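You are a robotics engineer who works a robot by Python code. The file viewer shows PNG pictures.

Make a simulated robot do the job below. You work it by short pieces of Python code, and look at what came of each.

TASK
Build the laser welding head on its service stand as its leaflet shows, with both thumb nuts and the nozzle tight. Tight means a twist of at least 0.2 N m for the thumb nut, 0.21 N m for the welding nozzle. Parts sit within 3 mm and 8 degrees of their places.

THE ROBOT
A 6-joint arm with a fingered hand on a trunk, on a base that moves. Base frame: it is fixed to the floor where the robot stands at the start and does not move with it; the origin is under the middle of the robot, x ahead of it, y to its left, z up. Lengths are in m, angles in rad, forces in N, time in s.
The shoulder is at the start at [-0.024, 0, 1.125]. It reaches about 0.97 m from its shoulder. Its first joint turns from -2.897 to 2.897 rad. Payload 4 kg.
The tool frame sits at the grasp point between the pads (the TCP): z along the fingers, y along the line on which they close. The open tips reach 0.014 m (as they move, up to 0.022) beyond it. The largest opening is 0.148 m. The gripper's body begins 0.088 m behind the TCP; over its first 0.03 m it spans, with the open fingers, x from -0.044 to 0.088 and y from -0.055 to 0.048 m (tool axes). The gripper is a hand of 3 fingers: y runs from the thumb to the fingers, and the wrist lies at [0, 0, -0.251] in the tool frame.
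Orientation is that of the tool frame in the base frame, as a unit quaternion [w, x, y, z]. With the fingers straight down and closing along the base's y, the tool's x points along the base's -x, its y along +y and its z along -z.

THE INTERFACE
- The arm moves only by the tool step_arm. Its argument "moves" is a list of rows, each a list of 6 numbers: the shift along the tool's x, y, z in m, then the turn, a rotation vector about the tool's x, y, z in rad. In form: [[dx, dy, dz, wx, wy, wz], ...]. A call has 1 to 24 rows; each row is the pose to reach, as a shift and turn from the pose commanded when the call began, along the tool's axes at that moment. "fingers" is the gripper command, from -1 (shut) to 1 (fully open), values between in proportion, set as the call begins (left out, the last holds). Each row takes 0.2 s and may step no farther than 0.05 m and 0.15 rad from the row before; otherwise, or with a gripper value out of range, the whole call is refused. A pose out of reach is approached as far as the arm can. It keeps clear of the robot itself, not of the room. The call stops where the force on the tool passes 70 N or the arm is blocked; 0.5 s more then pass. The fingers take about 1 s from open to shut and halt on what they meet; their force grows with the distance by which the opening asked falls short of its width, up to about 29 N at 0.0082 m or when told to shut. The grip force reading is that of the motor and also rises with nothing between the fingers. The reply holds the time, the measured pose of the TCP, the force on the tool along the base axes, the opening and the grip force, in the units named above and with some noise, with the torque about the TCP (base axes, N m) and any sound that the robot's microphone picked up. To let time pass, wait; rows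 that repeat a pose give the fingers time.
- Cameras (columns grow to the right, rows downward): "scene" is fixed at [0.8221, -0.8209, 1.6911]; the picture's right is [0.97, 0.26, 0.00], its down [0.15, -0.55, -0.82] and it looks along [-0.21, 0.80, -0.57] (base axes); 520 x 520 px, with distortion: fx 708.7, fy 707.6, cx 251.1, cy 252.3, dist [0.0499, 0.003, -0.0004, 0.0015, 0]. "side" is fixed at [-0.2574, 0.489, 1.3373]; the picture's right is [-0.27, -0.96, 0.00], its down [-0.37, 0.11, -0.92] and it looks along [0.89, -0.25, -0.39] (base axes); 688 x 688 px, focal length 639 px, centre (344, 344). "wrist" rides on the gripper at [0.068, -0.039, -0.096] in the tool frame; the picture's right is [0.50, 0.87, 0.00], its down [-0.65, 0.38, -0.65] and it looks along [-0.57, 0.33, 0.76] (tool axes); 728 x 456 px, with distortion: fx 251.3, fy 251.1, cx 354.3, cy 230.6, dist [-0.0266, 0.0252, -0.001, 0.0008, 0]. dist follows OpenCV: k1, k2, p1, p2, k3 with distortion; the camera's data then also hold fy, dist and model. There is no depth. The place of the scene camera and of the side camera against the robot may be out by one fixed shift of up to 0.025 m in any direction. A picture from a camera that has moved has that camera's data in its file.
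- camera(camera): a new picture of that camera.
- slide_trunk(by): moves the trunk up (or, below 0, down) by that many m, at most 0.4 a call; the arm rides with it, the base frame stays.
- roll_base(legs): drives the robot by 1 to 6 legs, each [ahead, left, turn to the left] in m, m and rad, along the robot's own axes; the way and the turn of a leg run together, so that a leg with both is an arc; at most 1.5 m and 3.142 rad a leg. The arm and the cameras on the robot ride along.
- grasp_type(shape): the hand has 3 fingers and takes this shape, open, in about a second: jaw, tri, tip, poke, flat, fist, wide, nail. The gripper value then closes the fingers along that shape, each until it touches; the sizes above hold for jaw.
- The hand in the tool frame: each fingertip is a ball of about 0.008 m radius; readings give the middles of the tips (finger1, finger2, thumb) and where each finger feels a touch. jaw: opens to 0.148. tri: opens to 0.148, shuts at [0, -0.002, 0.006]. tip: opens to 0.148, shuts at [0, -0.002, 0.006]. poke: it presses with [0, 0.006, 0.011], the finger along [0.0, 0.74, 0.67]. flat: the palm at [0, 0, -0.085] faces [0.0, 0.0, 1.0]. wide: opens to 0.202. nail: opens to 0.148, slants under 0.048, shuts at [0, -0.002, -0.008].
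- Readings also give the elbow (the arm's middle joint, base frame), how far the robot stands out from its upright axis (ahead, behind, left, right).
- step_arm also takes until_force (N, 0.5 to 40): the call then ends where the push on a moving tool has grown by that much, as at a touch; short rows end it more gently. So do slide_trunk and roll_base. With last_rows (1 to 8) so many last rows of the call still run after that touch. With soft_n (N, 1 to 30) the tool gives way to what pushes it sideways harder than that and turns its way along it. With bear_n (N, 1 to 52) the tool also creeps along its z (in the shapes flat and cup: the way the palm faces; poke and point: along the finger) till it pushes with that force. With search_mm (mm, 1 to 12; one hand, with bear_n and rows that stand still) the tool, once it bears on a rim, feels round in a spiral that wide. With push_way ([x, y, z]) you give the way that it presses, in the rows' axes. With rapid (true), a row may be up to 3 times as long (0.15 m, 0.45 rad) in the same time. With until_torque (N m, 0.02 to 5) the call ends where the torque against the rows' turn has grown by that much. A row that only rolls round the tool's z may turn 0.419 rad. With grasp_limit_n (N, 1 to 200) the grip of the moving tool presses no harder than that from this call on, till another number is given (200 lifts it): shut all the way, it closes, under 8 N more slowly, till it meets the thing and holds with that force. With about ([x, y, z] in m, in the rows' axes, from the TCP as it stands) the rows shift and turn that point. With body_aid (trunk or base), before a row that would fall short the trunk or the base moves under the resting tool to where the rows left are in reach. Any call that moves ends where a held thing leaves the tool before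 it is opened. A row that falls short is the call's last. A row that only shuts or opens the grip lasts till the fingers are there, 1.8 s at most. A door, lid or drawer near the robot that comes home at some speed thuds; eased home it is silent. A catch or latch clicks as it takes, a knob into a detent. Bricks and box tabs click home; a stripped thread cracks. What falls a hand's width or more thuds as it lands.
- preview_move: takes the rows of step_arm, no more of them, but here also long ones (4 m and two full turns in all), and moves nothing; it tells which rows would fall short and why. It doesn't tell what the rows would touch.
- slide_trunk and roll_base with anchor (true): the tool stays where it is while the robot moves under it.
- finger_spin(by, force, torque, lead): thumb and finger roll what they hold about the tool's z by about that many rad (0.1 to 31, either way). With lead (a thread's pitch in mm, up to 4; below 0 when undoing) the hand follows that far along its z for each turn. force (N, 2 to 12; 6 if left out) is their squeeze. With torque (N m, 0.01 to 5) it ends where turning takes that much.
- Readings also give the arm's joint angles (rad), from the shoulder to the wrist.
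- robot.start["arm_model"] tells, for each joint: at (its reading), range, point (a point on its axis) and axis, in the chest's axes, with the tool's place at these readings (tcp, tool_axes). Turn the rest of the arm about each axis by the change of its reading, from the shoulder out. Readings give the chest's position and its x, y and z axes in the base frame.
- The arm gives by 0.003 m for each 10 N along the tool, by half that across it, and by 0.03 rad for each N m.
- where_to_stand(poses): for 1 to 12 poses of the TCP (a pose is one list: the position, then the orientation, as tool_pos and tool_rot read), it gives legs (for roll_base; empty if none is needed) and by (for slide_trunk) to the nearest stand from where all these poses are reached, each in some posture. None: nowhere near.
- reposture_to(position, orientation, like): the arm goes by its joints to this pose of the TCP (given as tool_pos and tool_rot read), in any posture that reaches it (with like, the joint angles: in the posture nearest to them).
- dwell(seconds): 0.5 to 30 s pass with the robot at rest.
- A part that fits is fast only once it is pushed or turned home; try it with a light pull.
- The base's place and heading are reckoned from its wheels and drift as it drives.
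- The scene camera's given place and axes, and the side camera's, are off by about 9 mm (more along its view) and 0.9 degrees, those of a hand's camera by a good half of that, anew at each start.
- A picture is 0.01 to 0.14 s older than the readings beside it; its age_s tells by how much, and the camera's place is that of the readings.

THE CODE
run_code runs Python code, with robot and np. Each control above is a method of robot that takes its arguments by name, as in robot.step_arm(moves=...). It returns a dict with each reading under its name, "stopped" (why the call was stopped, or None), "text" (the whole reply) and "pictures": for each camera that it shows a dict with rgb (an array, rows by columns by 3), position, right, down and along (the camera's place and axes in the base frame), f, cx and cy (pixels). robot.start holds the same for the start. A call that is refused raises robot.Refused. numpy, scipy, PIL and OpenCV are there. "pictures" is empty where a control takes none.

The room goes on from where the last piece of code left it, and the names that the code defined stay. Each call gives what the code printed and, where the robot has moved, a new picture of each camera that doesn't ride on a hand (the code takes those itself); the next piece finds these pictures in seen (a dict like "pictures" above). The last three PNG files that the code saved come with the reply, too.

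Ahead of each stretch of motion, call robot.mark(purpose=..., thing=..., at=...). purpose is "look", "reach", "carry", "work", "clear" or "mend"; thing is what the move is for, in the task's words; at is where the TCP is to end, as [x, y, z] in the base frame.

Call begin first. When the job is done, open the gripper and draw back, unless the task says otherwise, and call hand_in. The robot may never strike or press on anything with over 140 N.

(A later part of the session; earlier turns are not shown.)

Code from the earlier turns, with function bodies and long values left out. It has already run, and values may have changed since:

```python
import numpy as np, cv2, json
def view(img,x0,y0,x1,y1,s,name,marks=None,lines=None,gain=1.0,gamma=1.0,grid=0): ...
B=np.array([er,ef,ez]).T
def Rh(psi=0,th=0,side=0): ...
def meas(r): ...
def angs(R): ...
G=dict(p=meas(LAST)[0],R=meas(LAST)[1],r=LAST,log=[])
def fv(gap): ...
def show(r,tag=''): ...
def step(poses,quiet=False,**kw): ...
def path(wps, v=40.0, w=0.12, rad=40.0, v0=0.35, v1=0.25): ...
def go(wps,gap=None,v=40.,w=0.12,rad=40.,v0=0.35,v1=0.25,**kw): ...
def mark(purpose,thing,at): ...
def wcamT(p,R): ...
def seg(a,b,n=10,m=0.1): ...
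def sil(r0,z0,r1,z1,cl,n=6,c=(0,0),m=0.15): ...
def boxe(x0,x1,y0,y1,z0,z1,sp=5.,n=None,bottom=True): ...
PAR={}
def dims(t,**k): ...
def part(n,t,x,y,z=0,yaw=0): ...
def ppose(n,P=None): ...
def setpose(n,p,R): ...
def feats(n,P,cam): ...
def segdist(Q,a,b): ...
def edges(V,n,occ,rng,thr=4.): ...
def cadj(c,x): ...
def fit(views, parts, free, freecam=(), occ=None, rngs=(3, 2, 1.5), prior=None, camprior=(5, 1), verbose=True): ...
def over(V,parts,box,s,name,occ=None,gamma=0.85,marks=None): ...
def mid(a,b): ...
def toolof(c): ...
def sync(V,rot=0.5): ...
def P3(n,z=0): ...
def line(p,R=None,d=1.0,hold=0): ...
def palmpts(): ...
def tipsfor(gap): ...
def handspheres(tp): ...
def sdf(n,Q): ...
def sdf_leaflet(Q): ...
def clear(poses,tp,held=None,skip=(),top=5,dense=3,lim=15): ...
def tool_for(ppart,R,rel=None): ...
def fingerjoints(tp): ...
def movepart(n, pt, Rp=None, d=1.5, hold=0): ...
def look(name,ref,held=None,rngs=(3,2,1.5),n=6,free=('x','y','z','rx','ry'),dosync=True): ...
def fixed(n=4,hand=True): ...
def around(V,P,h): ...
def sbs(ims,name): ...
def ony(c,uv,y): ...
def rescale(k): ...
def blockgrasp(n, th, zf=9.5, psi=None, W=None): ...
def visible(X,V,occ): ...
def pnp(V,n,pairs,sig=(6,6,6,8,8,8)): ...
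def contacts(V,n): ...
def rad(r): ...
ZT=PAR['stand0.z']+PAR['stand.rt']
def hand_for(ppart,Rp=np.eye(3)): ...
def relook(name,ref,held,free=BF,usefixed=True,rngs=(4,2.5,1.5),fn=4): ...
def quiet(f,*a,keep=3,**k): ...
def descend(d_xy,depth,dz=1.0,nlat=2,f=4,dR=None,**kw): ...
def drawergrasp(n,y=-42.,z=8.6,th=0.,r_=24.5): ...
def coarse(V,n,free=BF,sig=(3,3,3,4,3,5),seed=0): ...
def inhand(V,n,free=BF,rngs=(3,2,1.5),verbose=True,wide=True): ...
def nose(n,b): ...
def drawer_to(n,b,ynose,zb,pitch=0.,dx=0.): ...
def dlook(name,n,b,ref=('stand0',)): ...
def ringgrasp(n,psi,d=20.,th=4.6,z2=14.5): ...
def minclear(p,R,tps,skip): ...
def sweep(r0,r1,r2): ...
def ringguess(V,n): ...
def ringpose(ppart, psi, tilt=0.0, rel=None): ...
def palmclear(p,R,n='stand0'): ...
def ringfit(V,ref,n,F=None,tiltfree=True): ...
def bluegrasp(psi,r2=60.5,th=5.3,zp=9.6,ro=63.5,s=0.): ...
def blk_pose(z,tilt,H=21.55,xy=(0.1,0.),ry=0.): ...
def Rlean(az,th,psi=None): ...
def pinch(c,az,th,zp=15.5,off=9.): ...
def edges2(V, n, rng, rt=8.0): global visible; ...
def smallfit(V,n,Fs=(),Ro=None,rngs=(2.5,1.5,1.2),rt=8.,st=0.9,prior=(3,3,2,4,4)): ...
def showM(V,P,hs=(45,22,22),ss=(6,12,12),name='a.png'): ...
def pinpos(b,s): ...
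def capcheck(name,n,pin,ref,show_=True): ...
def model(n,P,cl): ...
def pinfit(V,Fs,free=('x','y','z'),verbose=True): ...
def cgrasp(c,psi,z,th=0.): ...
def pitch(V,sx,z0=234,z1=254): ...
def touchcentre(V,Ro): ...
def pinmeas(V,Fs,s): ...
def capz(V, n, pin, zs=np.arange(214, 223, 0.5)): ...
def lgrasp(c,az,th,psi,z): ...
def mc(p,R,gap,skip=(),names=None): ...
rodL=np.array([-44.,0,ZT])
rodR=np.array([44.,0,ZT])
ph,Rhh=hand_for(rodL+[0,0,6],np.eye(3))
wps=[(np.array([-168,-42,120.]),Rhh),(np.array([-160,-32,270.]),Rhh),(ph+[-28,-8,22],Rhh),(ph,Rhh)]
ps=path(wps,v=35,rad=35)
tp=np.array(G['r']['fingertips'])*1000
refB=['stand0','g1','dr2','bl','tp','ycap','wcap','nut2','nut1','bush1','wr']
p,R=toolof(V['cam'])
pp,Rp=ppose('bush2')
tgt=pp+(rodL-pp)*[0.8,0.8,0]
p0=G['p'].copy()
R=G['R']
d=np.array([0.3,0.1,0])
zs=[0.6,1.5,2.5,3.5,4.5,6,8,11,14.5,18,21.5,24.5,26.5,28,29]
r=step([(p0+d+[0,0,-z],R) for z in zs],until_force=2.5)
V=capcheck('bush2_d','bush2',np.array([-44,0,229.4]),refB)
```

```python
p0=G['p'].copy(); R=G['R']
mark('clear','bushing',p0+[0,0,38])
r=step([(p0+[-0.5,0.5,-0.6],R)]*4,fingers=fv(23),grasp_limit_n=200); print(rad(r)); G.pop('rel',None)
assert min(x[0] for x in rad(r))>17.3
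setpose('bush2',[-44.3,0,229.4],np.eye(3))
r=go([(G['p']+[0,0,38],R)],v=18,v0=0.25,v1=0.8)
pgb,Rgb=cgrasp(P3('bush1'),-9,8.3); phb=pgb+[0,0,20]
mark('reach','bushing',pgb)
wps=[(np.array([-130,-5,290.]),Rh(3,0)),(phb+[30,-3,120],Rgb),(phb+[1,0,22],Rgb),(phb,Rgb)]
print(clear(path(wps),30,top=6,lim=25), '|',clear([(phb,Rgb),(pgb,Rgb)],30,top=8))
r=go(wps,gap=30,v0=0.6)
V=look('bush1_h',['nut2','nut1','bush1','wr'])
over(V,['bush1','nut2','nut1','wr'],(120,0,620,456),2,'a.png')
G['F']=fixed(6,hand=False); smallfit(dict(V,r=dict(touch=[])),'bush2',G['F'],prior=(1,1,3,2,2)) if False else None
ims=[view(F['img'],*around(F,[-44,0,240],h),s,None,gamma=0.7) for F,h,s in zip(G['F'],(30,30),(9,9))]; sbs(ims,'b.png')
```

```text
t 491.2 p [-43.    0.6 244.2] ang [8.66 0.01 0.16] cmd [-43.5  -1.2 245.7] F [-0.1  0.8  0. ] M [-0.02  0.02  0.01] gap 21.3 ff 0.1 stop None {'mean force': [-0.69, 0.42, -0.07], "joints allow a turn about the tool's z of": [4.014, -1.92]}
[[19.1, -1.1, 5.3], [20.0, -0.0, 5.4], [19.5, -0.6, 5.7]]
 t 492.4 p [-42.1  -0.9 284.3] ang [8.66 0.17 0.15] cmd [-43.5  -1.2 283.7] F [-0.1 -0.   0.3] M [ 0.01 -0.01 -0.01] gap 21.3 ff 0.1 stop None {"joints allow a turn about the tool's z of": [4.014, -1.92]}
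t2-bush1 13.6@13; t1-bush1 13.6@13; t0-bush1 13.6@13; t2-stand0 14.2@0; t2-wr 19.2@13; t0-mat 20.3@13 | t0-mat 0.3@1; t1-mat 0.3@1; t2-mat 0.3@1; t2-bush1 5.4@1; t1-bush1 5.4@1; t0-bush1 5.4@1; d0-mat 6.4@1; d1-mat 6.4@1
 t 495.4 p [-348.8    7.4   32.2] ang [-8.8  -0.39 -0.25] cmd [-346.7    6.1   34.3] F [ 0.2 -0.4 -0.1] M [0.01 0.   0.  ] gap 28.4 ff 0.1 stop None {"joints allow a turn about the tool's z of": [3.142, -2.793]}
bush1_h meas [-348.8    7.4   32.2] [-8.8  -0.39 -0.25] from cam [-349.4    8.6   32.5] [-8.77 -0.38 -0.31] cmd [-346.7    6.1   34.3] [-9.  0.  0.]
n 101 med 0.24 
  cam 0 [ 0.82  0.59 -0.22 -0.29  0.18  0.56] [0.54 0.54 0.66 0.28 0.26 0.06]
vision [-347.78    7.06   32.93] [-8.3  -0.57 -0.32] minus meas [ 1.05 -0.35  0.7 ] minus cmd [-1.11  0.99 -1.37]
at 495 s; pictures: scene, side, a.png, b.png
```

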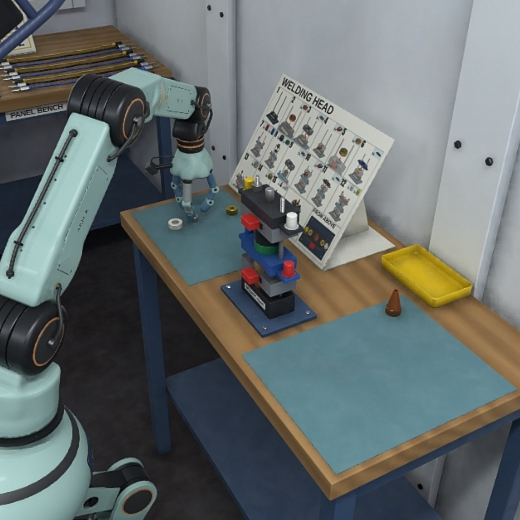

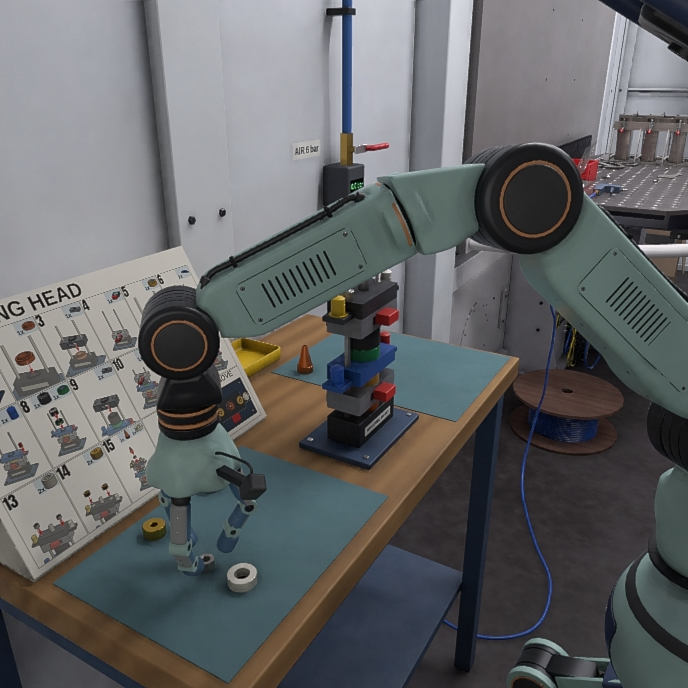

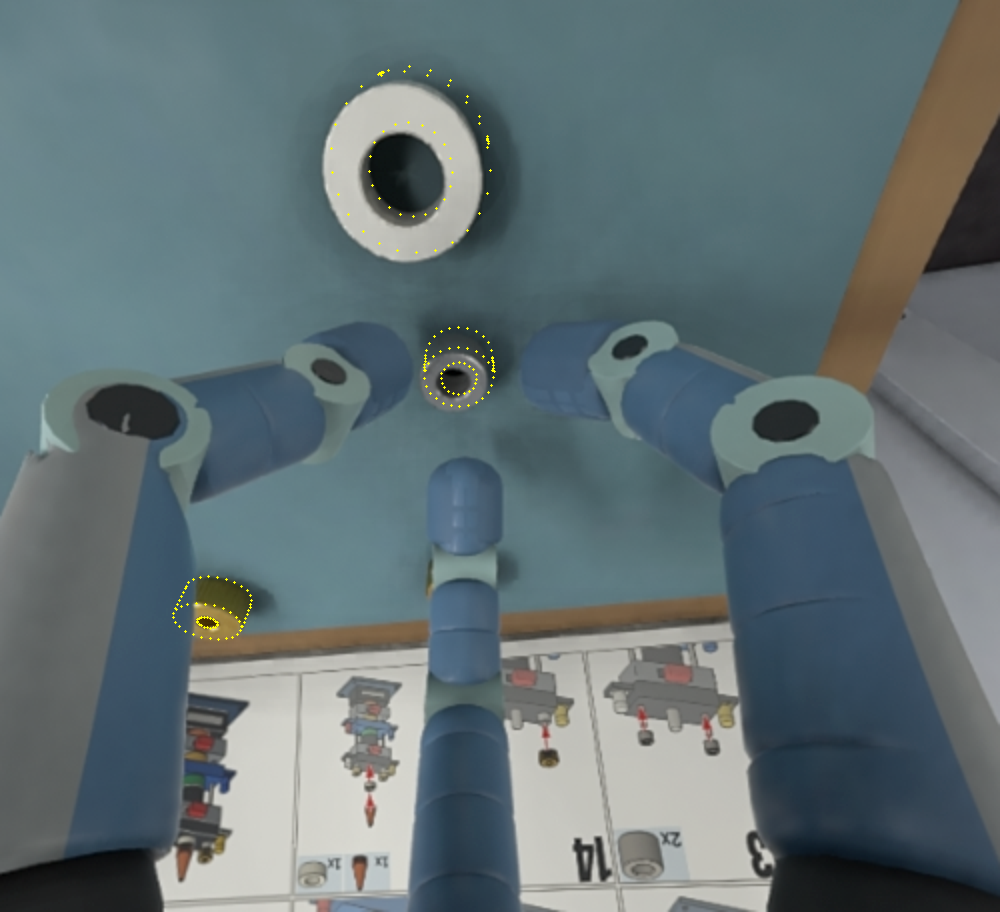

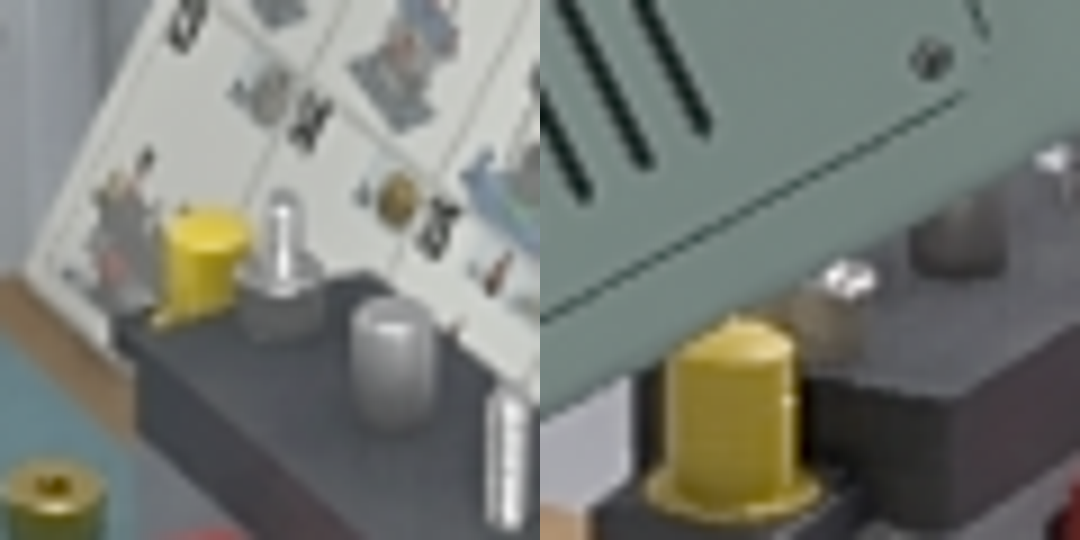

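```python
old={n:P3(n).copy() for n in('bush1','wr')}
fit([V],['nut2','bush1','wr'],['bush1.x','bush1.y','wr.x','wr.y'],freecam=[0],rngs=(7,5,3,2,1.5),camprior=(1,0.2)); sync(V)
print({n:(P3(n)-old[n]).round(2) for n in old})
over(V,['bush1','nut2','nut1','wr'],(220,0,480,340),3,'a.png')
```

```text
n 168 med 0.25 bush1.x=-345.16(0.47) bush1.y=7.20(0.56) wr.x=-342.38(0.55) wr.y=-40.77(0.59)
  cam 0 [-0.15 -0.19  0.49 -0.04  0.07 -0.  ] [0.69 0.73 0.32 0.14 0.16 0.16]
vision [-348.04    6.8    33.35] [-8.3  -0.62 -0.38] minus meas [ 0.79 -0.61  1.13] minus cmd [-1.37  0.73 -0.95]
{'bush1': array([1.51, 1.12, 0.  ]), 'wr': array([1.86, 1.58, 0.  ])}
at 495 s; pictures: a.png
```

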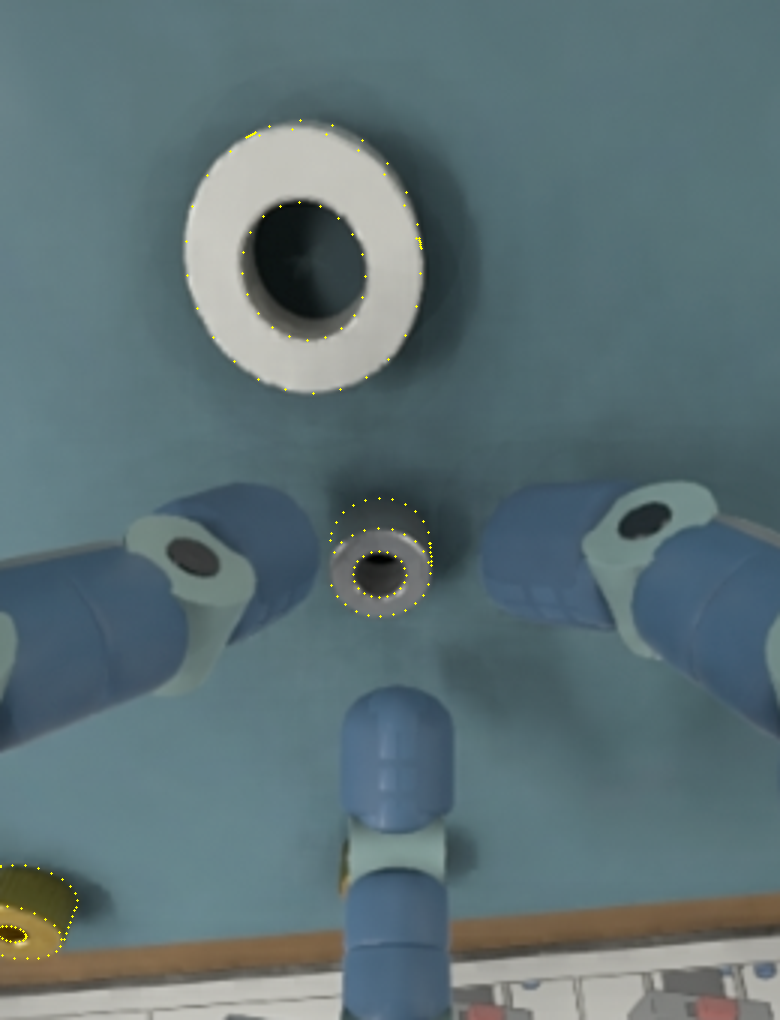

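```python
pgb,Rgb=cgrasp(P3('bush1'),-9,8.3); tg=pgb+[-0.5,0,0]
ps=path([(tg+[0,0,3.5],Rgb)],v=8,v1=0.4); ps+=[(tg+[0,0,3.5-k*0.8],Rgb) for k in range(1,7)]
r=step(ps,until_force=2.0); print(rad(r))
V=look('bush1_g',['nut2','bush1','wr'],rngs=(5,3,2,1.5))
print('off',(G['p']-pgb).round(2)); contacts(V,'bush1')
```

```text
t 497.7 p [-344.4    8.4   13.2] ang [-9.26  0.06 -0.1 ] cmd [-345.7    7.2   13. ] F [ 0.2 -1.1  1.1] M [-0.02 -0.04  0.01] gap 28.4 ff 0.1 stop None {'touch': [None, None, [-0.0001, -0.0254, 0.0153]], "joints allow a turn about the tool's z of": [3.142, -2.793]}
[[23.0, -0.4, 6.1], [22.6, 0.2, 5.9], [23.1, 0.0, 6.1]]
bush1_g meas [-344.4    8.4   13.2] [-9.26  0.06 -0.1 ] from cam [-344.3    8.9   13.5] [-9.18  0.17 -0.13] cmd [-345.7    7.2   13. ] [-9.  0.  0.]
n 174 med 0.22 
  cam 0 [ 2.17 -0.01  2.52 -0.29 -0.11  0.29] [0.33 0.32 0.24 0.19 0.18 0.05]
vision [-343.13    7.36   15.34] [-8.86 -0.19  0.08] minus meas [ 1.26 -1.03  2.11] minus cmd [2.53 0.16 2.34]
off [2.03 0.16 1.04]
tips in part [[-19.2, -8.5, 9.2], [5.8, 22.4, 9.4], [20.0, -14.4, 9.3]] touch [None, None, [21.9, -15.7, 0.1]]
at 498 s; pictures: scene, side
```

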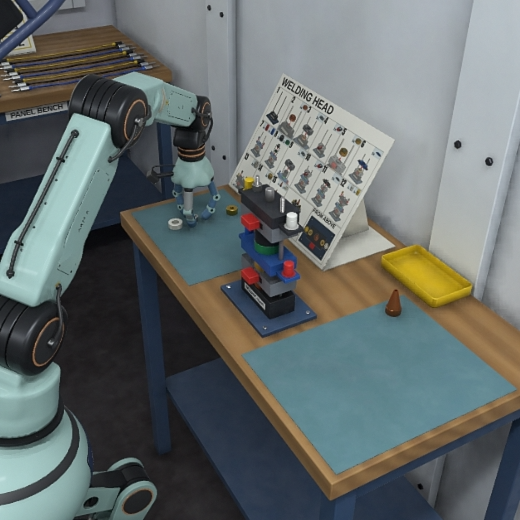

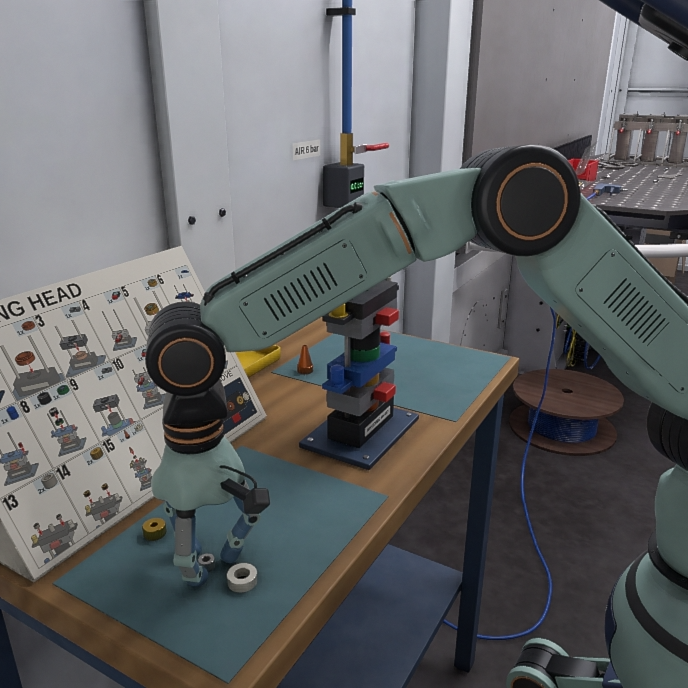

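```python
p0=G['p'].copy(); R=G['R']
ps=[(p0+[-1.4,-0.1,0.0],R),(p0+[-1.4,-0.1,-0.5],R)]+[(p0+[-1.4,-0.1,-1.1],R)]*3
r=step(ps,fingers=fv(11),grasp_limit_n=6); print(rad(r))
V=look('bush1_c',['nut2','wr'],rngs=(4,3,2,1.5))
c,T=touchcentre(V,9.2); print(c); setpose('bush1',np.r_[c,0.],np.eye(3))
smallfit(V,'bush1',[],prior=(2,2,0.7,3,3)); contacts(V,'bush1'); showM(V,P3('bush1')+[0,0,6],hs=(40,),ss=(10,))
```

```text
t 498.9 p [-345.3    8.2   13. ] ang [-9.26  0.06 -0.1 ] cmd [-344.5    7.3   14.2] F [-1.2 -0.5  2.3] M [-0.05 -0.02 -0.02] gap 14.7 ff 6.3 stop None {'mean force': [-0.84, -0.68, 2.09], 'touch': [[0.008, 0.0065, 0.0047], [-0.0063, 0.0066, 0.0064], [-0.0004, -0.0101, 0.0078]], "joints allow a turn about the tool's z of": [3.142, -2.793]}
[[14.3, -0.6, 4.9], [13.9, -0.4, 6.1], [14.1, 0.0, 6.0]]
bush1_c meas [-345.3    8.2   13. ] [-9.26  0.06 -0.1 ] from cam [-345.8    7.7   11.7] [-9.21  0.11 -0.2 ] cmd [-344.5    7.3   14.2] [-9.   -0.06  0.  ]
n 82 med 0.27 
  cam 0 [ 0.86 -0.44  0.66 -0.19  0.05  0.24] [0.51 0.38 0.28 0.23 0.3  0.06]
vision [-344.46    6.83   13.91] [-8.92 -0.16 -0.12] minus meas [ 0.85 -1.34  0.89] minus cmd [ 0.07 -0.43 -0.33]
[-344.8183    6.1562]
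bush1 pts [37] [-345.78    7.39   -0.47   -0.9     0.6 ] sd [0.3  0.68 0.76 1.13 1.52] rel [-1.36  0.39 14.38]
tips in part [[-11.9, -6.5, 9.3], [2.9, 13.1, 8.5], [12.2, -9.6, 8.4]] touch [[-8.9, -2.9, 9.6], [0.0, 8.3, 8.1], [9.3, -6.7, 6.6]]
at 499 s; pictures: scene, side, a.png
```

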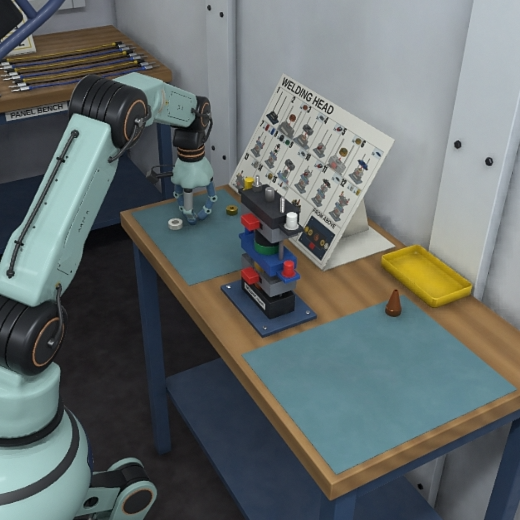

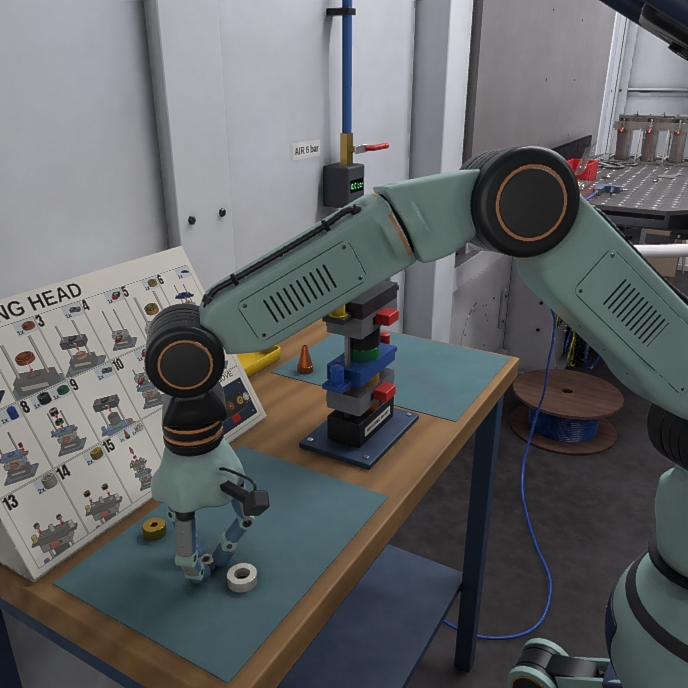

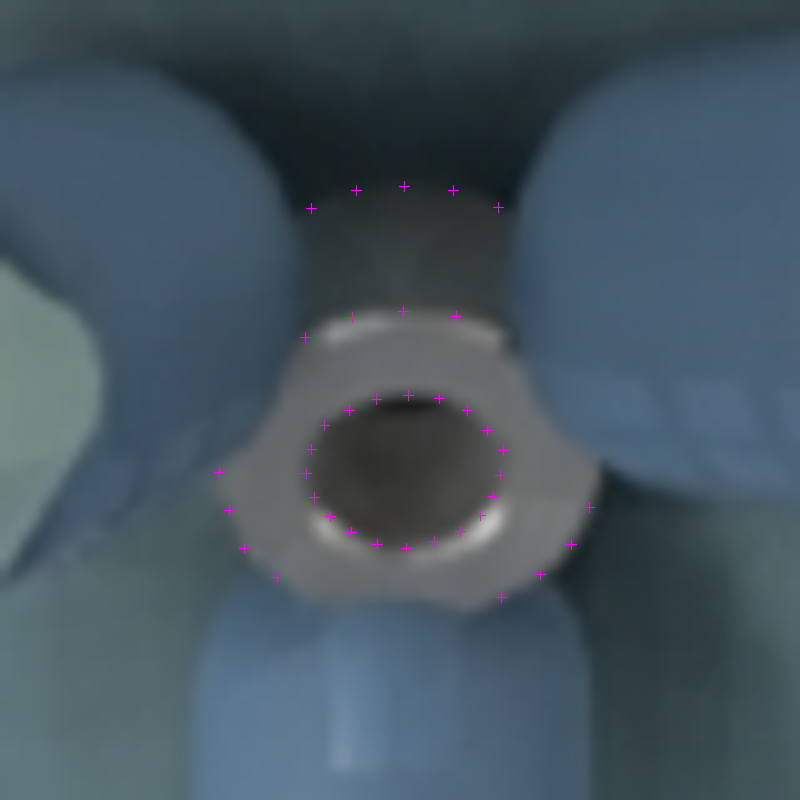

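```python
G['rel']=(G['rel'][0],G['R'].T@np.eye(3))
ph,Rhh=hand_for(rodR+[0,0,6],np.eye(3)); ph=ph+[-0.5,-1.5,0.5]; print(ph,angs(Rhh))
mark('carry','bushing',ph+[0,0,-33])
r=step([(G['p']+[0,0,z],G['R']) for z in (2,6,13,21)],fingers=fv(10),grasp_limit_n=7); print(rad(r))
assert sum(t is not None for t in r.get('touch',[]))==3
wps=[(np.array([-335,5,110.]),Rhh),(np.array([-170,-10,300.]),Rhh),(ph+[-35,-6,24],Rhh),(ph,Rhh)]
ps=path(wps,v=38,rad=40); tp=np.array(G['r']['fingertips'])*1000
print(len(ps),clear(ps[1:],tp,held='bush1',top=8,lim=25))
r=go(wps,v=38,rad=40,v0=0.4,v1=0.2); print(rad(r))
refB=['stand0','g1','dr2','bl','tp','ycap','wcap','nut2','noz','bush2']
V=look('bush1_hov',refB); G['F']=fixed(6)
p,R=toolof(V['cam']); setpose('bush1',p+R@G['rel'][0],R@G['rel'][1])
smallfit(V,'bush1',G['F'],prior=(1,1,1,3,3),rngs=(3,2,1.5,1.2)); showM(V,P3('bush1')+[0,0,0]); contacts(V,'bush1'); print('off',P3('bush1')-rodR)
```

```text
[ 44.8098  -2.0863 279.0544] [-9.04 -0.06 -0.11]
 t 500.1 p [-343.2    8.5   32.2] ang [-9.26  0.12 -0.19] cmd [-344.5    6.8   34.9] F [ 0.3 -0.3  0.2] M [ 0.01  0.04 -0.03] gap 14.7 ff 6.7 stop None {'touch': [[0.0083, 0.0053, 0.0053], [-0.0072, 0.0059, 0.0056], [-0.0002, -0.0083, 0.0056]], "joints allow a turn about the tool's z of": [3.142, -2.793]}
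[[14.3, -0.6, 4.9], [13.8, 0.3, 5.3], [14.1, 0.0, 6.0]]
17 HELD-stand0 7.9@15; t1-stand0 9.5@15; t2-stand0 11.3@15; t0-stand0 11.3@15; d1-stand0 17.0@15; d0-stand0 18.7@15; d2-stand0 19.1@15; t0-tp 24.0@14
 t 503.9 p [ 44.9  -4.3 280.7] ang [-9.37  0.25  0.03] cmd [ 44.8  -2.1 279.1] F [-0.3 -0.   0.6] M [0.01 0.01 0.03] gap 12.8 ff 7.1 stop None {'touch': [[0.0075, 0.0058, 0.0059], [-0.0074, 0.0061, 0.0053], [0.0, -0.008, 0.006]], "joints allow a turn about the tool's z of": [3.84, -1.92]}
[[15.5, -0.4, 5.2], [13.7, -1.2, 4.9], [13.4, -0.3, 6.0]]
bush1_hov meas [ 44.9  -4.3 280.7] [-9.37  0.25  0.03] from cam [ 44.   -5.5 280.5] [-9.3   0.32  0.05] cmd [ 44.8  -2.1 279.1] [-9.04 -0.06 -0.11]
n 390 med 0.42 
  cam 0 [-0.86  1.01 -0.28 -0.47 -0.07  0.22] [0.18 0.16 0.18 0.03 0.04 0.04]
vision [ 43.66  -2.92 278.85] [-9.02 -0.28  0.14] minus meas [-1.25  1.42 -1.88] minus cmd [-1.15 -0.83 -0.21]
bush1 pts [35, 4, 21] [ 43.11  -2.51 264.35  -2.45  -2.79] sd [0.37 0.31 0.32 1.07 1.82] rel [-0.64  0.38 14.49]
tips in part [[-13.3, -6.7, 9.7], [2.0, 12.9, 10.0], [11.5, -9.0, 7.6]] touch [[-8.3, -3.0, 8.9], [0.9, 8.8, 9.5], [7.2, -5.8, 8.0]]
off [-0.8866 -2.5135  6.1788]
at 504 s; pictures: scene, side, a.png
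```

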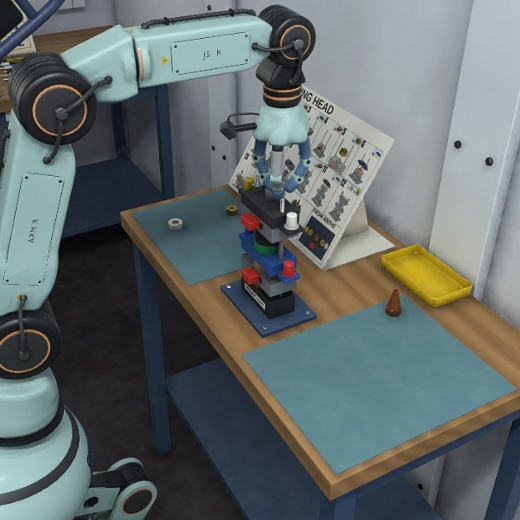

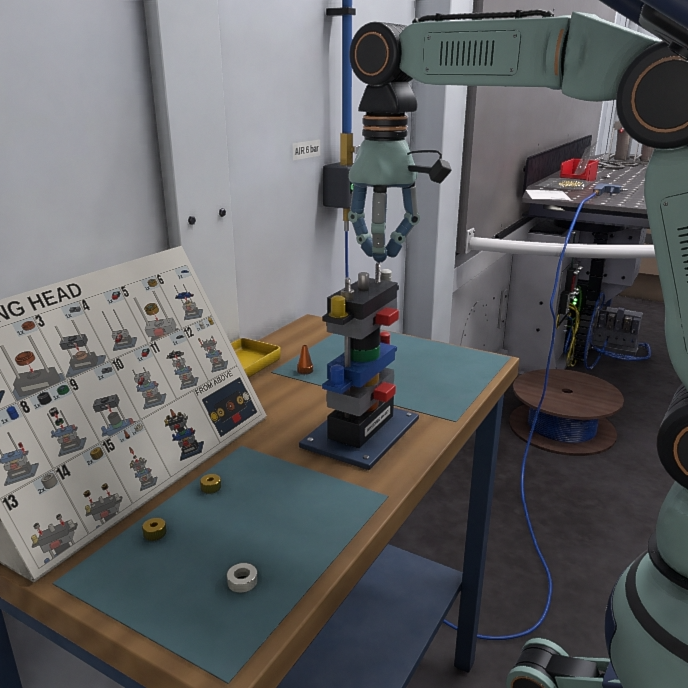

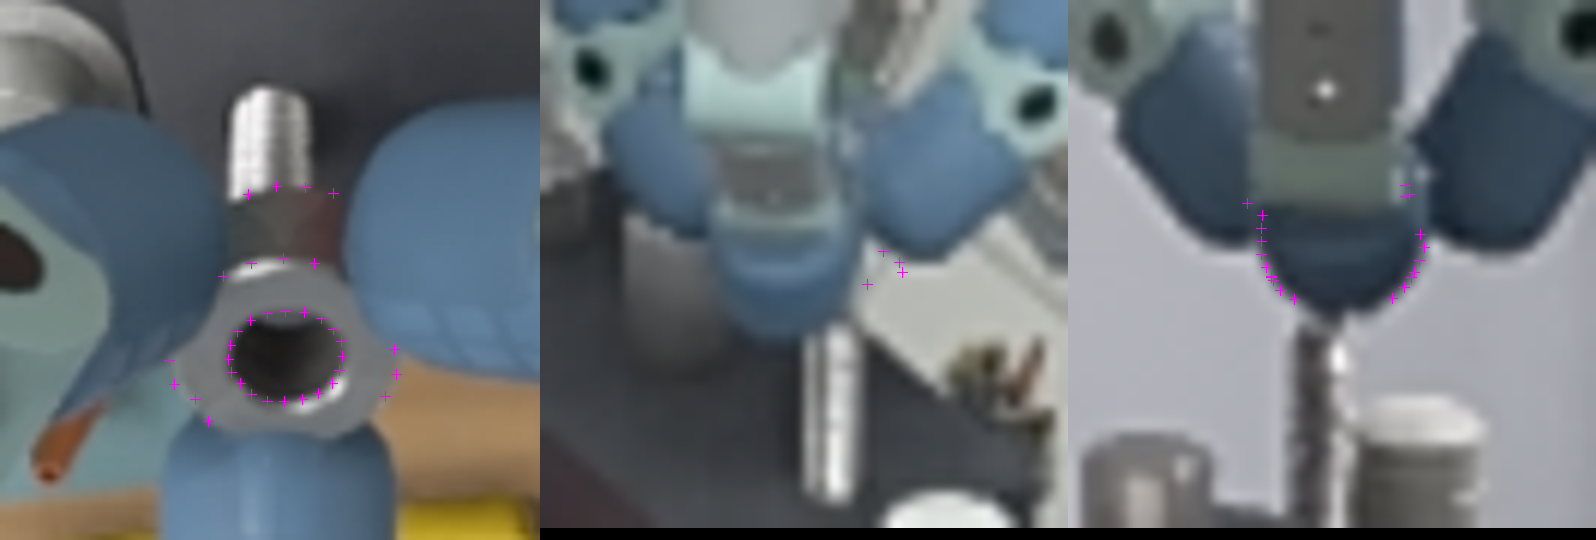

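```python
rel0=G['rel']
p,R=meas(G['r']); G['p']=p+[-0.8,-0.8,2.0]
V=look('bush1_hov',refB,rngs=(6,4,2.5,1.5))
p,R=toolof(V['cam']); setpose('bush1',p+R@(B@np.array([-1.0,0.5,14.5])),np.eye(3))
smallfit(V,'bush1',[],prior=(1,1,0.6,2,2),rngs=(3,2,1.5,1.2)); contacts(V,'bush1'); print('off',P3('bush1')-rodR)
over(V,['bush1','tp','wcap','stand0'],(240,60,480,300),4,'a.png')
```

```text
bush1_hov meas [ 44.9  -4.3 280.7] [-9.37  0.25  0.03] from cam [ 44.   -5.5 280.5] [-9.3   0.32  0.05] cmd [ 44.1  -5.1 282.7] [-9.13 -0.05  0.06]
n 529 med 0.23 
  cam 0 [-1.2  -1.46 -0.1   0.18 -0.02  0.21] [0.15 0.11 0.13 0.03 0.04 0.03]
vision [ 42.81  -6.18 281.99] [-9.05  0.36  0.04] minus meas [-2.1  -1.84  1.27] minus cmd [-1.3  -1.04 -0.73]
bush1 pts [35] [ 41.7   -4.14 266.23   0.71   0.41] sd [0.31 0.7  0.91 1.1  1.46] rel [-1.43  1.74 15.77]
tips in part [[-13.3, -7.8, 10.5], [2.0, 11.9, 10.8], [11.6, -10.1, 9.9]] touch [[-8.2, -4.1, 9.8], [1.0, 7.7, 10.4], [7.3, -6.9, 9.9]]
off [-2.3046 -4.1407  8.0621]
at 504 s; pictures: a.png
```

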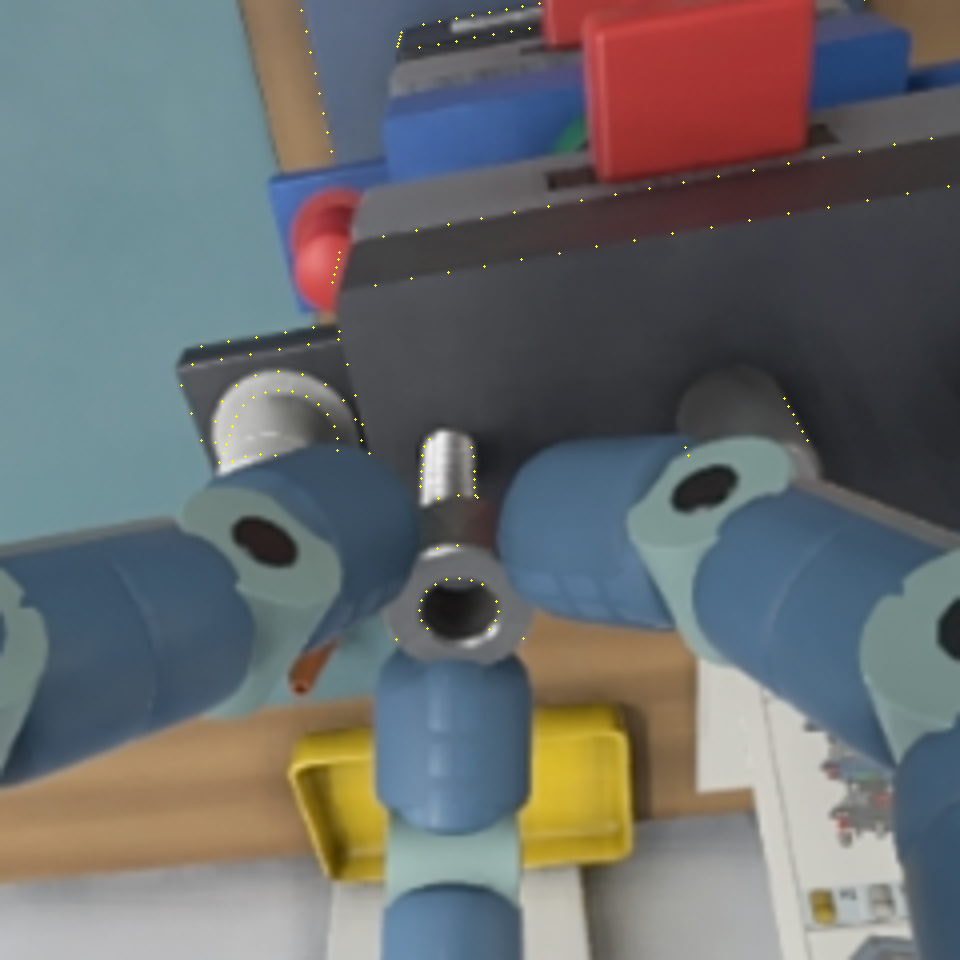

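```python
relb=(B@np.array([-1.35,1.1,15.0]),G['rel'][1]); G['rel']=relb
p,R=toolof(V['cam']); setpose('bush1',p+R@relb[0],np.eye(3))
pp,Rp=ppose('bush1'); tgt=pp+(rodR-pp)*[0.75,0.75,0]; tgt[2]=ZT+2.5
r=step(movepart('bush1',tgt,None,d=2.5,hold=1),until_force=3)
V=look('bush1_h2',refB,rngs=(5,3,2,1.5)); p,R=toolof(V['cam']); setpose('bush1',p+R@relb[0],np.eye(3)); print('by rel',P3('bush1')-rodR)
smallfit(V,'bush1',[],prior=(0.7,0.5,0.5,2,2),rngs=(2,1.5,1.2)); contacts(V,'bush1'); print('off',P3('bush1')-rodR)
over(V,['bush1','tp','wcap','stand0'],(290,120,420,260),6,'a.png')
```

```text
t 505.0 p [ 45.   -2.4 273.3] ang [-9.26  0.29  0.18] cmd [ 44.6  -2.6 275.7] F [-0.1 -0.3  0.4] M [ 0.01 -0.01  0.01] gap 13.5 ff 7.2 stop None {'touch': [[0.0061, 0.0059, 0.0046], [-0.008, 0.0062, 0.0046], [-0.0002, -0.008, 0.0056]], "joints allow a turn about the tool's z of": [3.84, -1.92]}
bush1_h2 meas [ 45.   -2.4 273.3] [-9.26  0.29  0.18] from cam [ 43.9  -1.3 273.4] [-9.27  0.36  0.1 ] cmd [ 44.6  -2.6 275.7] [-9.16  0.27  0.04]
n 511 med 0.23 
  cam 0 [-0.34 -1.01  0.17  0.03 -0.04  0.21] [0.15 0.11 0.13 0.02 0.04 0.03]
vision [ 43.95  -3.21 274.96] [-9.02  0.34  0.14] minus meas [-1.   -0.79  1.63] minus cmd [-0.6  -0.63 -0.71]
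by rel [-1.156  -1.8345  1.7868]
bush1 pts [38] [ 42.71  -1.38 259.96   0.55   1.75] sd [0.36 0.36 0.43 0.85 1.73] rel [-1.55  1.53 15.  ]
tips in part [[-13.2, -5.8, 9.4], [3.4, 13.9, 10.7], [11.6, -9.9, 9.4]] touch [[-7.5, -2.7, 10.2], [1.2, 8.4, 10.4], [7.3, -6.6, 9.7]]
off [-1.2854 -1.3754  1.7843]
at 505 s; pictures: scene, side, a.png
```

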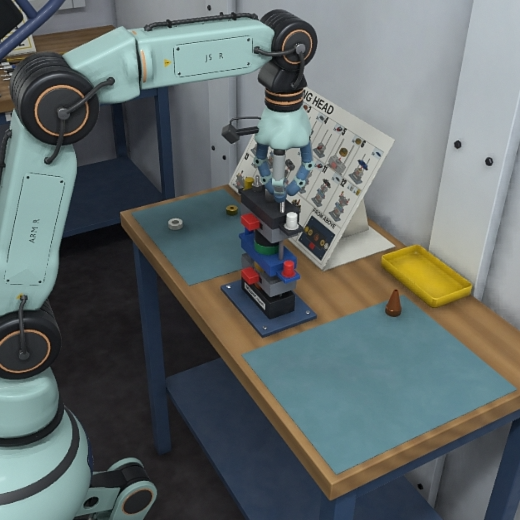

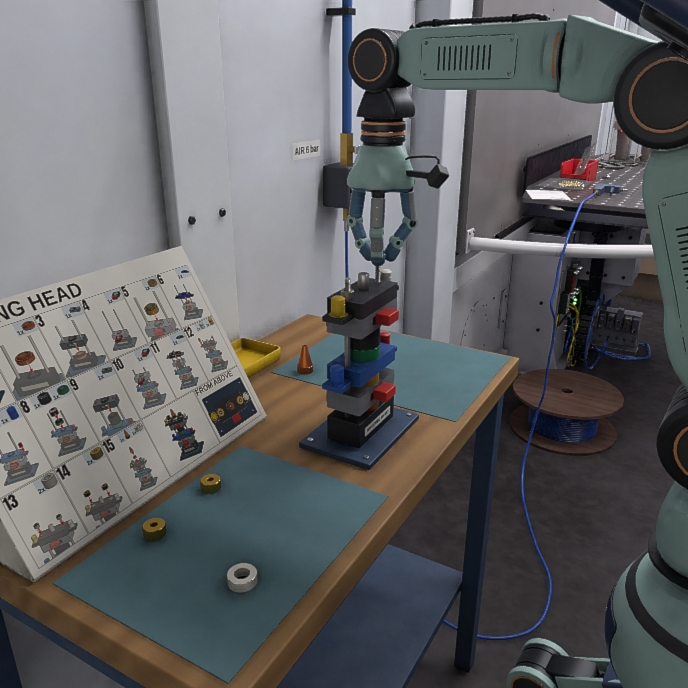

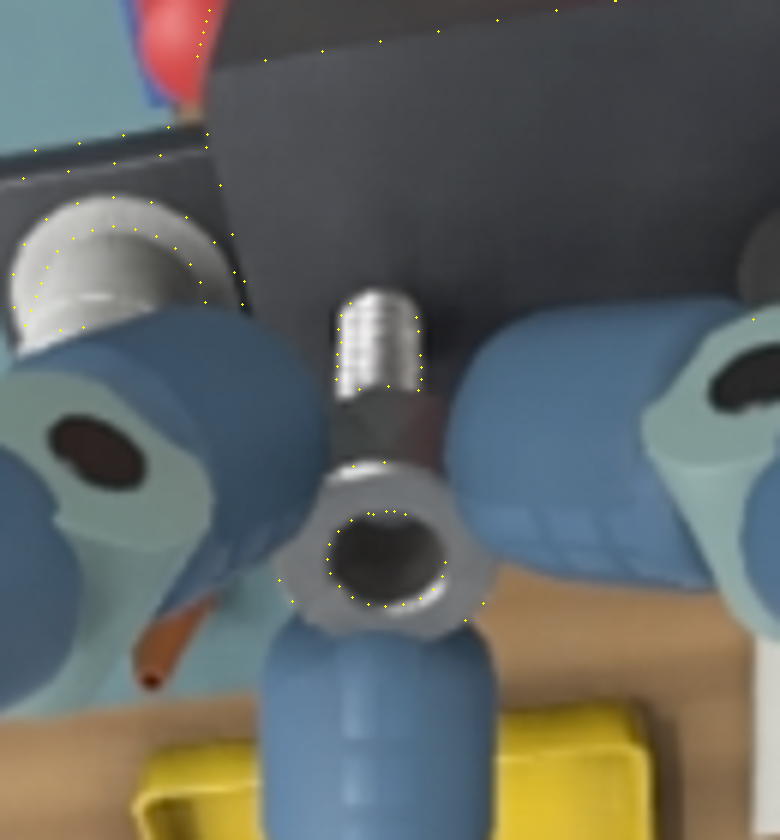

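```python
p0=G['p'].copy(); R=G['R']; d=np.array([1.1,1.4,0])
zs=[0.0,0.4,1.2,2.2,3.2,4.2,5.5,7.5,10.5,14,17.5,21,24,26,27.5,28.6]
r=step([(p0+d+[0,0,-z],R) for z in zs],until_force=2.5); print(rad(r))
V=look('bush1_d',refB,rngs=(4,3,2,1.5)); p,R=toolof(V['cam']); setpose('bush1',p+R@relb[0],np.eye(3)); print('by rel',P3('bush1')-[44,0,229.4])
over(V,['bush1','tp','wcap','stand0'],(290,120,420,290),6,'a.png')
```

```text
t 508.7 p [ 46.6  -0.4 244.5] ang [-9.26  0.29  0.18] cmd [ 45.1  -1.8 246.4] F [ 0.9 -0.1  0.1] M [0.01 0.   0.01] gap 14.7 ff 7.7 stop None {'touch': [[0.0075, 0.0061, 0.0044], [-0.0073, 0.0061, 0.0055], [0.0006, -0.0088, 0.0049]], "joints allow a turn about the tool's z of": [3.84, -1.92]}
[[14.7, 1.2, 5.2], [15.1, -0.8, 6.3], [13.5, 0.2, 6.1]]
bush1_d meas [ 46.6  -0.4 244.5] [-9.26  0.29  0.18] from cam [ 45.9  -1.  243.3] [-9.21  0.32  0.22] cmd [ 45.1  -1.8 246.4] [-9.12  0.32  0.13]
n 400 med 0.2 
  cam 0 [ 0.68 -0.84 -0.21  0.11  0.04  0.19] [0.15 0.09 0.11 0.02 0.04 0.03]
vision [ 45.91  -1.99 245.28] [-9.01  0.41  0.12] minus meas [-0.65 -1.63  0.76] minus cmd [ 0.85 -0.18 -1.07]
by rel [ 0.7949 -0.5937  0.8881]
at 509 s; pictures: scene, side, a.png
```

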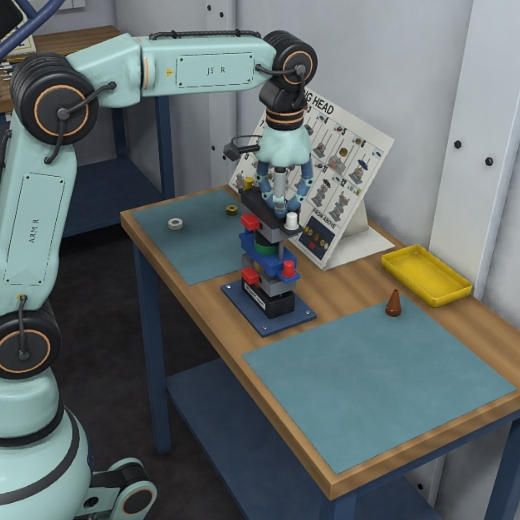

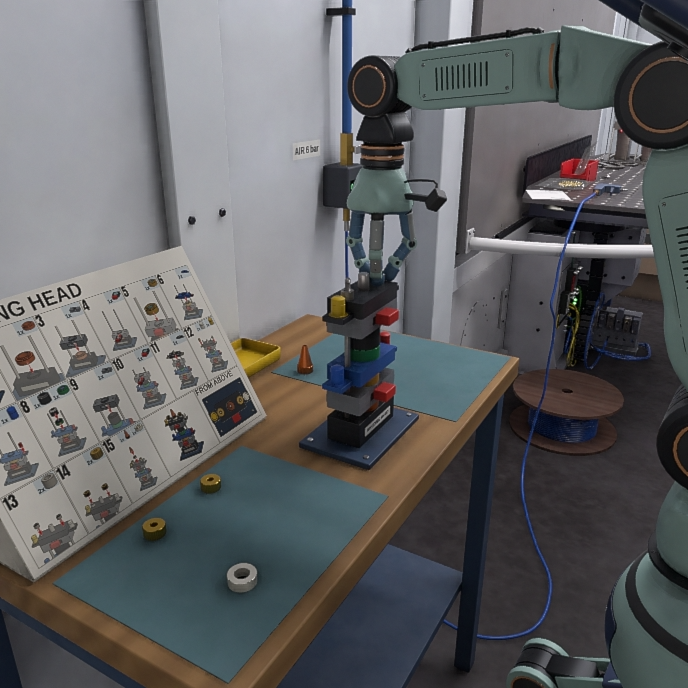

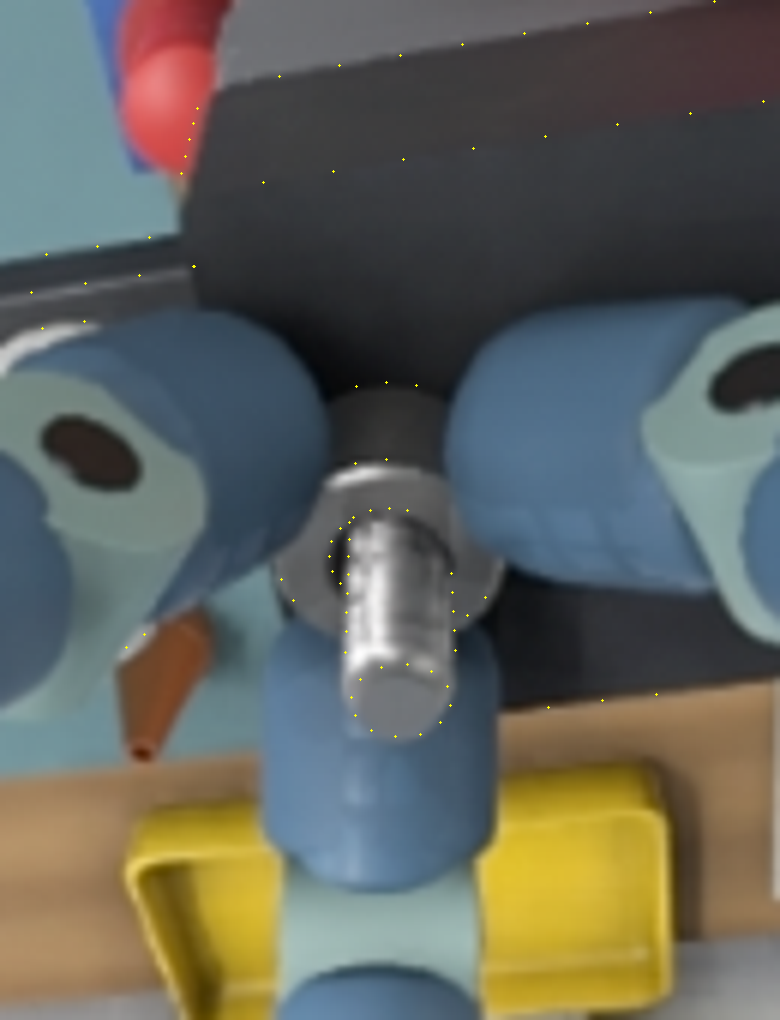

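```python
p0=G['p'].copy(); R=G['R']
mark('clear','bushing',p0+[0,0,42])
r=step([(p0+[-1.2,0.9,0.3],R)]*4,fingers=fv(23),grasp_limit_n=200); print(rad(r)); G.pop('rel',None)
assert min(x[0] for x in rad(r))>17.3
setpose('bush1',[44.4,0,229.4],np.eye(3))
r=go([(G['p']+[0,0,44],R)],v=18,v0=0.25,v1=0.5)
pgn,Rgn=cgrasp(P3('nut2'),15,8.5); phn=pgn+[0,0,20]
mark('reach','thumb nut',pgn)
r=robot.grasp_type(shape='tip'); G['r']=r; show(r); print(rad(r)); print(r['text'])
```

```text
t 509.7 p [ 44.2   0.4 243.5] ang [-9.14  0.29  0.19] cmd [ 44.7  -1.1 245.6] F [-0.2  0.7  0.4] M [-0.01 -0.   -0.02] gap 21.3 ff 0.1 stop None {'mean force': [0.12, -0.56, -0.08], 'touch': [[0.0276, 0.0263, -0.0074], None, None], "joints allow a turn about the tool's z of": [3.84, -1.92]}
[[17.6, -0.6, 4.4], [18.7, -0.3, 6.2], [18.6, -0.4, 6.2]]
 t 511.0 p [ 44.9  -0.7 288.5] ang [-9.26  0.29  0.18] cmd [ 44.7  -1.1 289.6] F [-0.3  0.7 -0.6] M [ 0.02 -0.01  0.  ] gap 22.5 ff 0.1 stop None {"joints allow a turn about the tool's z of": [3.84, -1.92]}
 t 511.9 p [ 44.9  -0.9 288. ] ang [-9.26  0.29  0.18] cmd [ 44.7  -1.1 289.6] F [-0.   0.3 -0.3] M [ 0.02 -0.05 -0.01] gap 137.6 ff 0.0 stop None 
[[81.3, -0.5, 5.8], [79.6, -0.2, 6.5], [80.2, -0.7, 5.5]]
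t: 511.9
tool_pos: [0.5967, 0.1991, 1.1116]
tool_rot: [0.003, -0.044, 0.999, 0.0]
force: [0.2, 0.2, -0.3]
moment: [-0.02, -0.05, -0.01]
finger_gap: 0.1376
finger_force: 0.0
shape: tip
fingertips: [[0.0707, 0.0402, 0.0058], [-0.0688, 0.04, 0.0065], [-0.0007, -0.0802, 0.0055]]
joint angles: [0.047, 0.0, 0.0, 1.321, 0.005, 1.6, -0.96]
elbow: [0.3311, -0.0199, 1.3112]
trunk travel left (down, up): [-0.105, 0.212]
robot x, y, heading: [0.2701, -0.0781, 0.743]
stands out: [0.518, 0.318, 0.34, 0.26]
chest position: [0.2223, -0.1206, 0.9605]
chest axes: [[0.7191, 0.6612, -0.2137], [-0.6769, 0.7361, 0.0], [0.1573, 0.1447, 0.9769]]
at 512 s; pictures: scene, side
```

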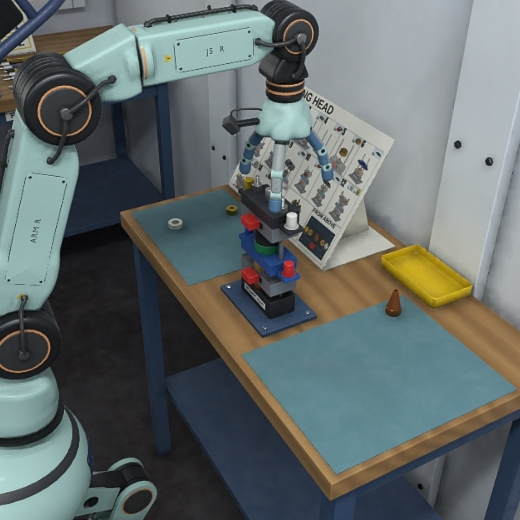

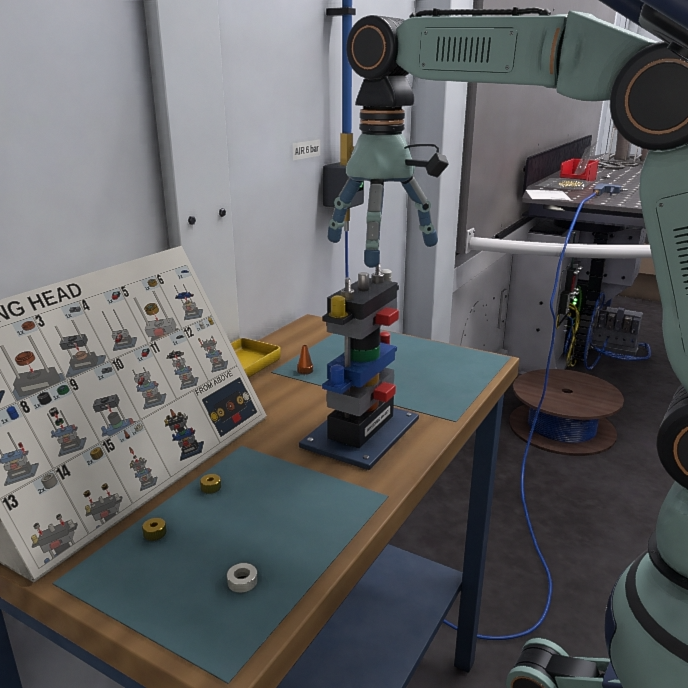

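```python
wps=[(np.array([-130,35,296.]),Rh(5,0)),(np.array([-218,80,200.]),Rgn),(phn+[0,-3,45],Rgn),(phn,Rgn)]
ps=path(wps); print(clear(ps[:4],148,top=4,lim=25),'|',clear(ps[3:],100,top=4,lim=25),'|',clear(ps[6:],38,top=6,lim=25),'|',clear([(phn,Rgn),(pgn,Rgn)],38,top=8,lim=25))
r=go(wps,gap=38,v0=0.35); print(rad(r))
V=look('nut2_h',['stand0','nut2','nut1','wr'],rngs=(5,3,2,1.5))
over(V,['nut2','nut1','wr','stand0'],(120,0,620,456),2,'a.png')
view(V['img'],*around(V,P3('nut2')+[0,0,6],35),12,'b.png')
```

```text
| t1-leaflet 1.2@11; d1-leaflet 2.6@11; f1-leaflet 6.5@11; t0-mat 20.5@11 | t0-nut2 12.3@8; t1-nut2 12.3@8; t2-nut2 12.3@8; d2-nut2 20.3@8; d0-nut2 20.3@8; d1-nut2 20.3@8 | t0-mat 0.5@1; t1-mat 0.5@1; t2-mat 0.5@1; t2-nut2 5.3@1; t0-nut2 5.3@1; t1-nut2 5.3@1; d0-mat 6.8@1; d1-mat 6.8@1
 t 515.6 p [-229.5  105.9   30.1] ang [14.52  0.    0.16] cmd [-230.   102.1   34.5] F [-0.1 -0.3  0.4] M [0.02 0.02 0.  ] gap 37.9 ff 0.1 stop None {"joints allow a turn about the tool's z of": [3.84, -2.094]}
[[26.6, 0.5, 6.3], [26.9, 0.5, 5.5], [26.7, -0.1, 6.3]]
nut2_h meas [-229.5  105.9   30.1] [14.52  0.    0.16] from cam [-231.5  105.1   30.9] [14.54 -0.02 -0.17] cmd [-230.   102.1   34.5] [15.  0.  0.]
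n 66 med 0.17 
  cam 0 [-0.64  0.84  0.21  0.05  0.08  0.02] [0.81 0.7  0.72 0.34 0.35 0.39]
vision [-230.96  104.39   33.19] [14.71  0.06 -0.06] minus meas [-1.42 -1.5   3.07] minus cmd [-1.    2.28 -1.31]
at 516 s; pictures: scene, side, a.png, b.png
```

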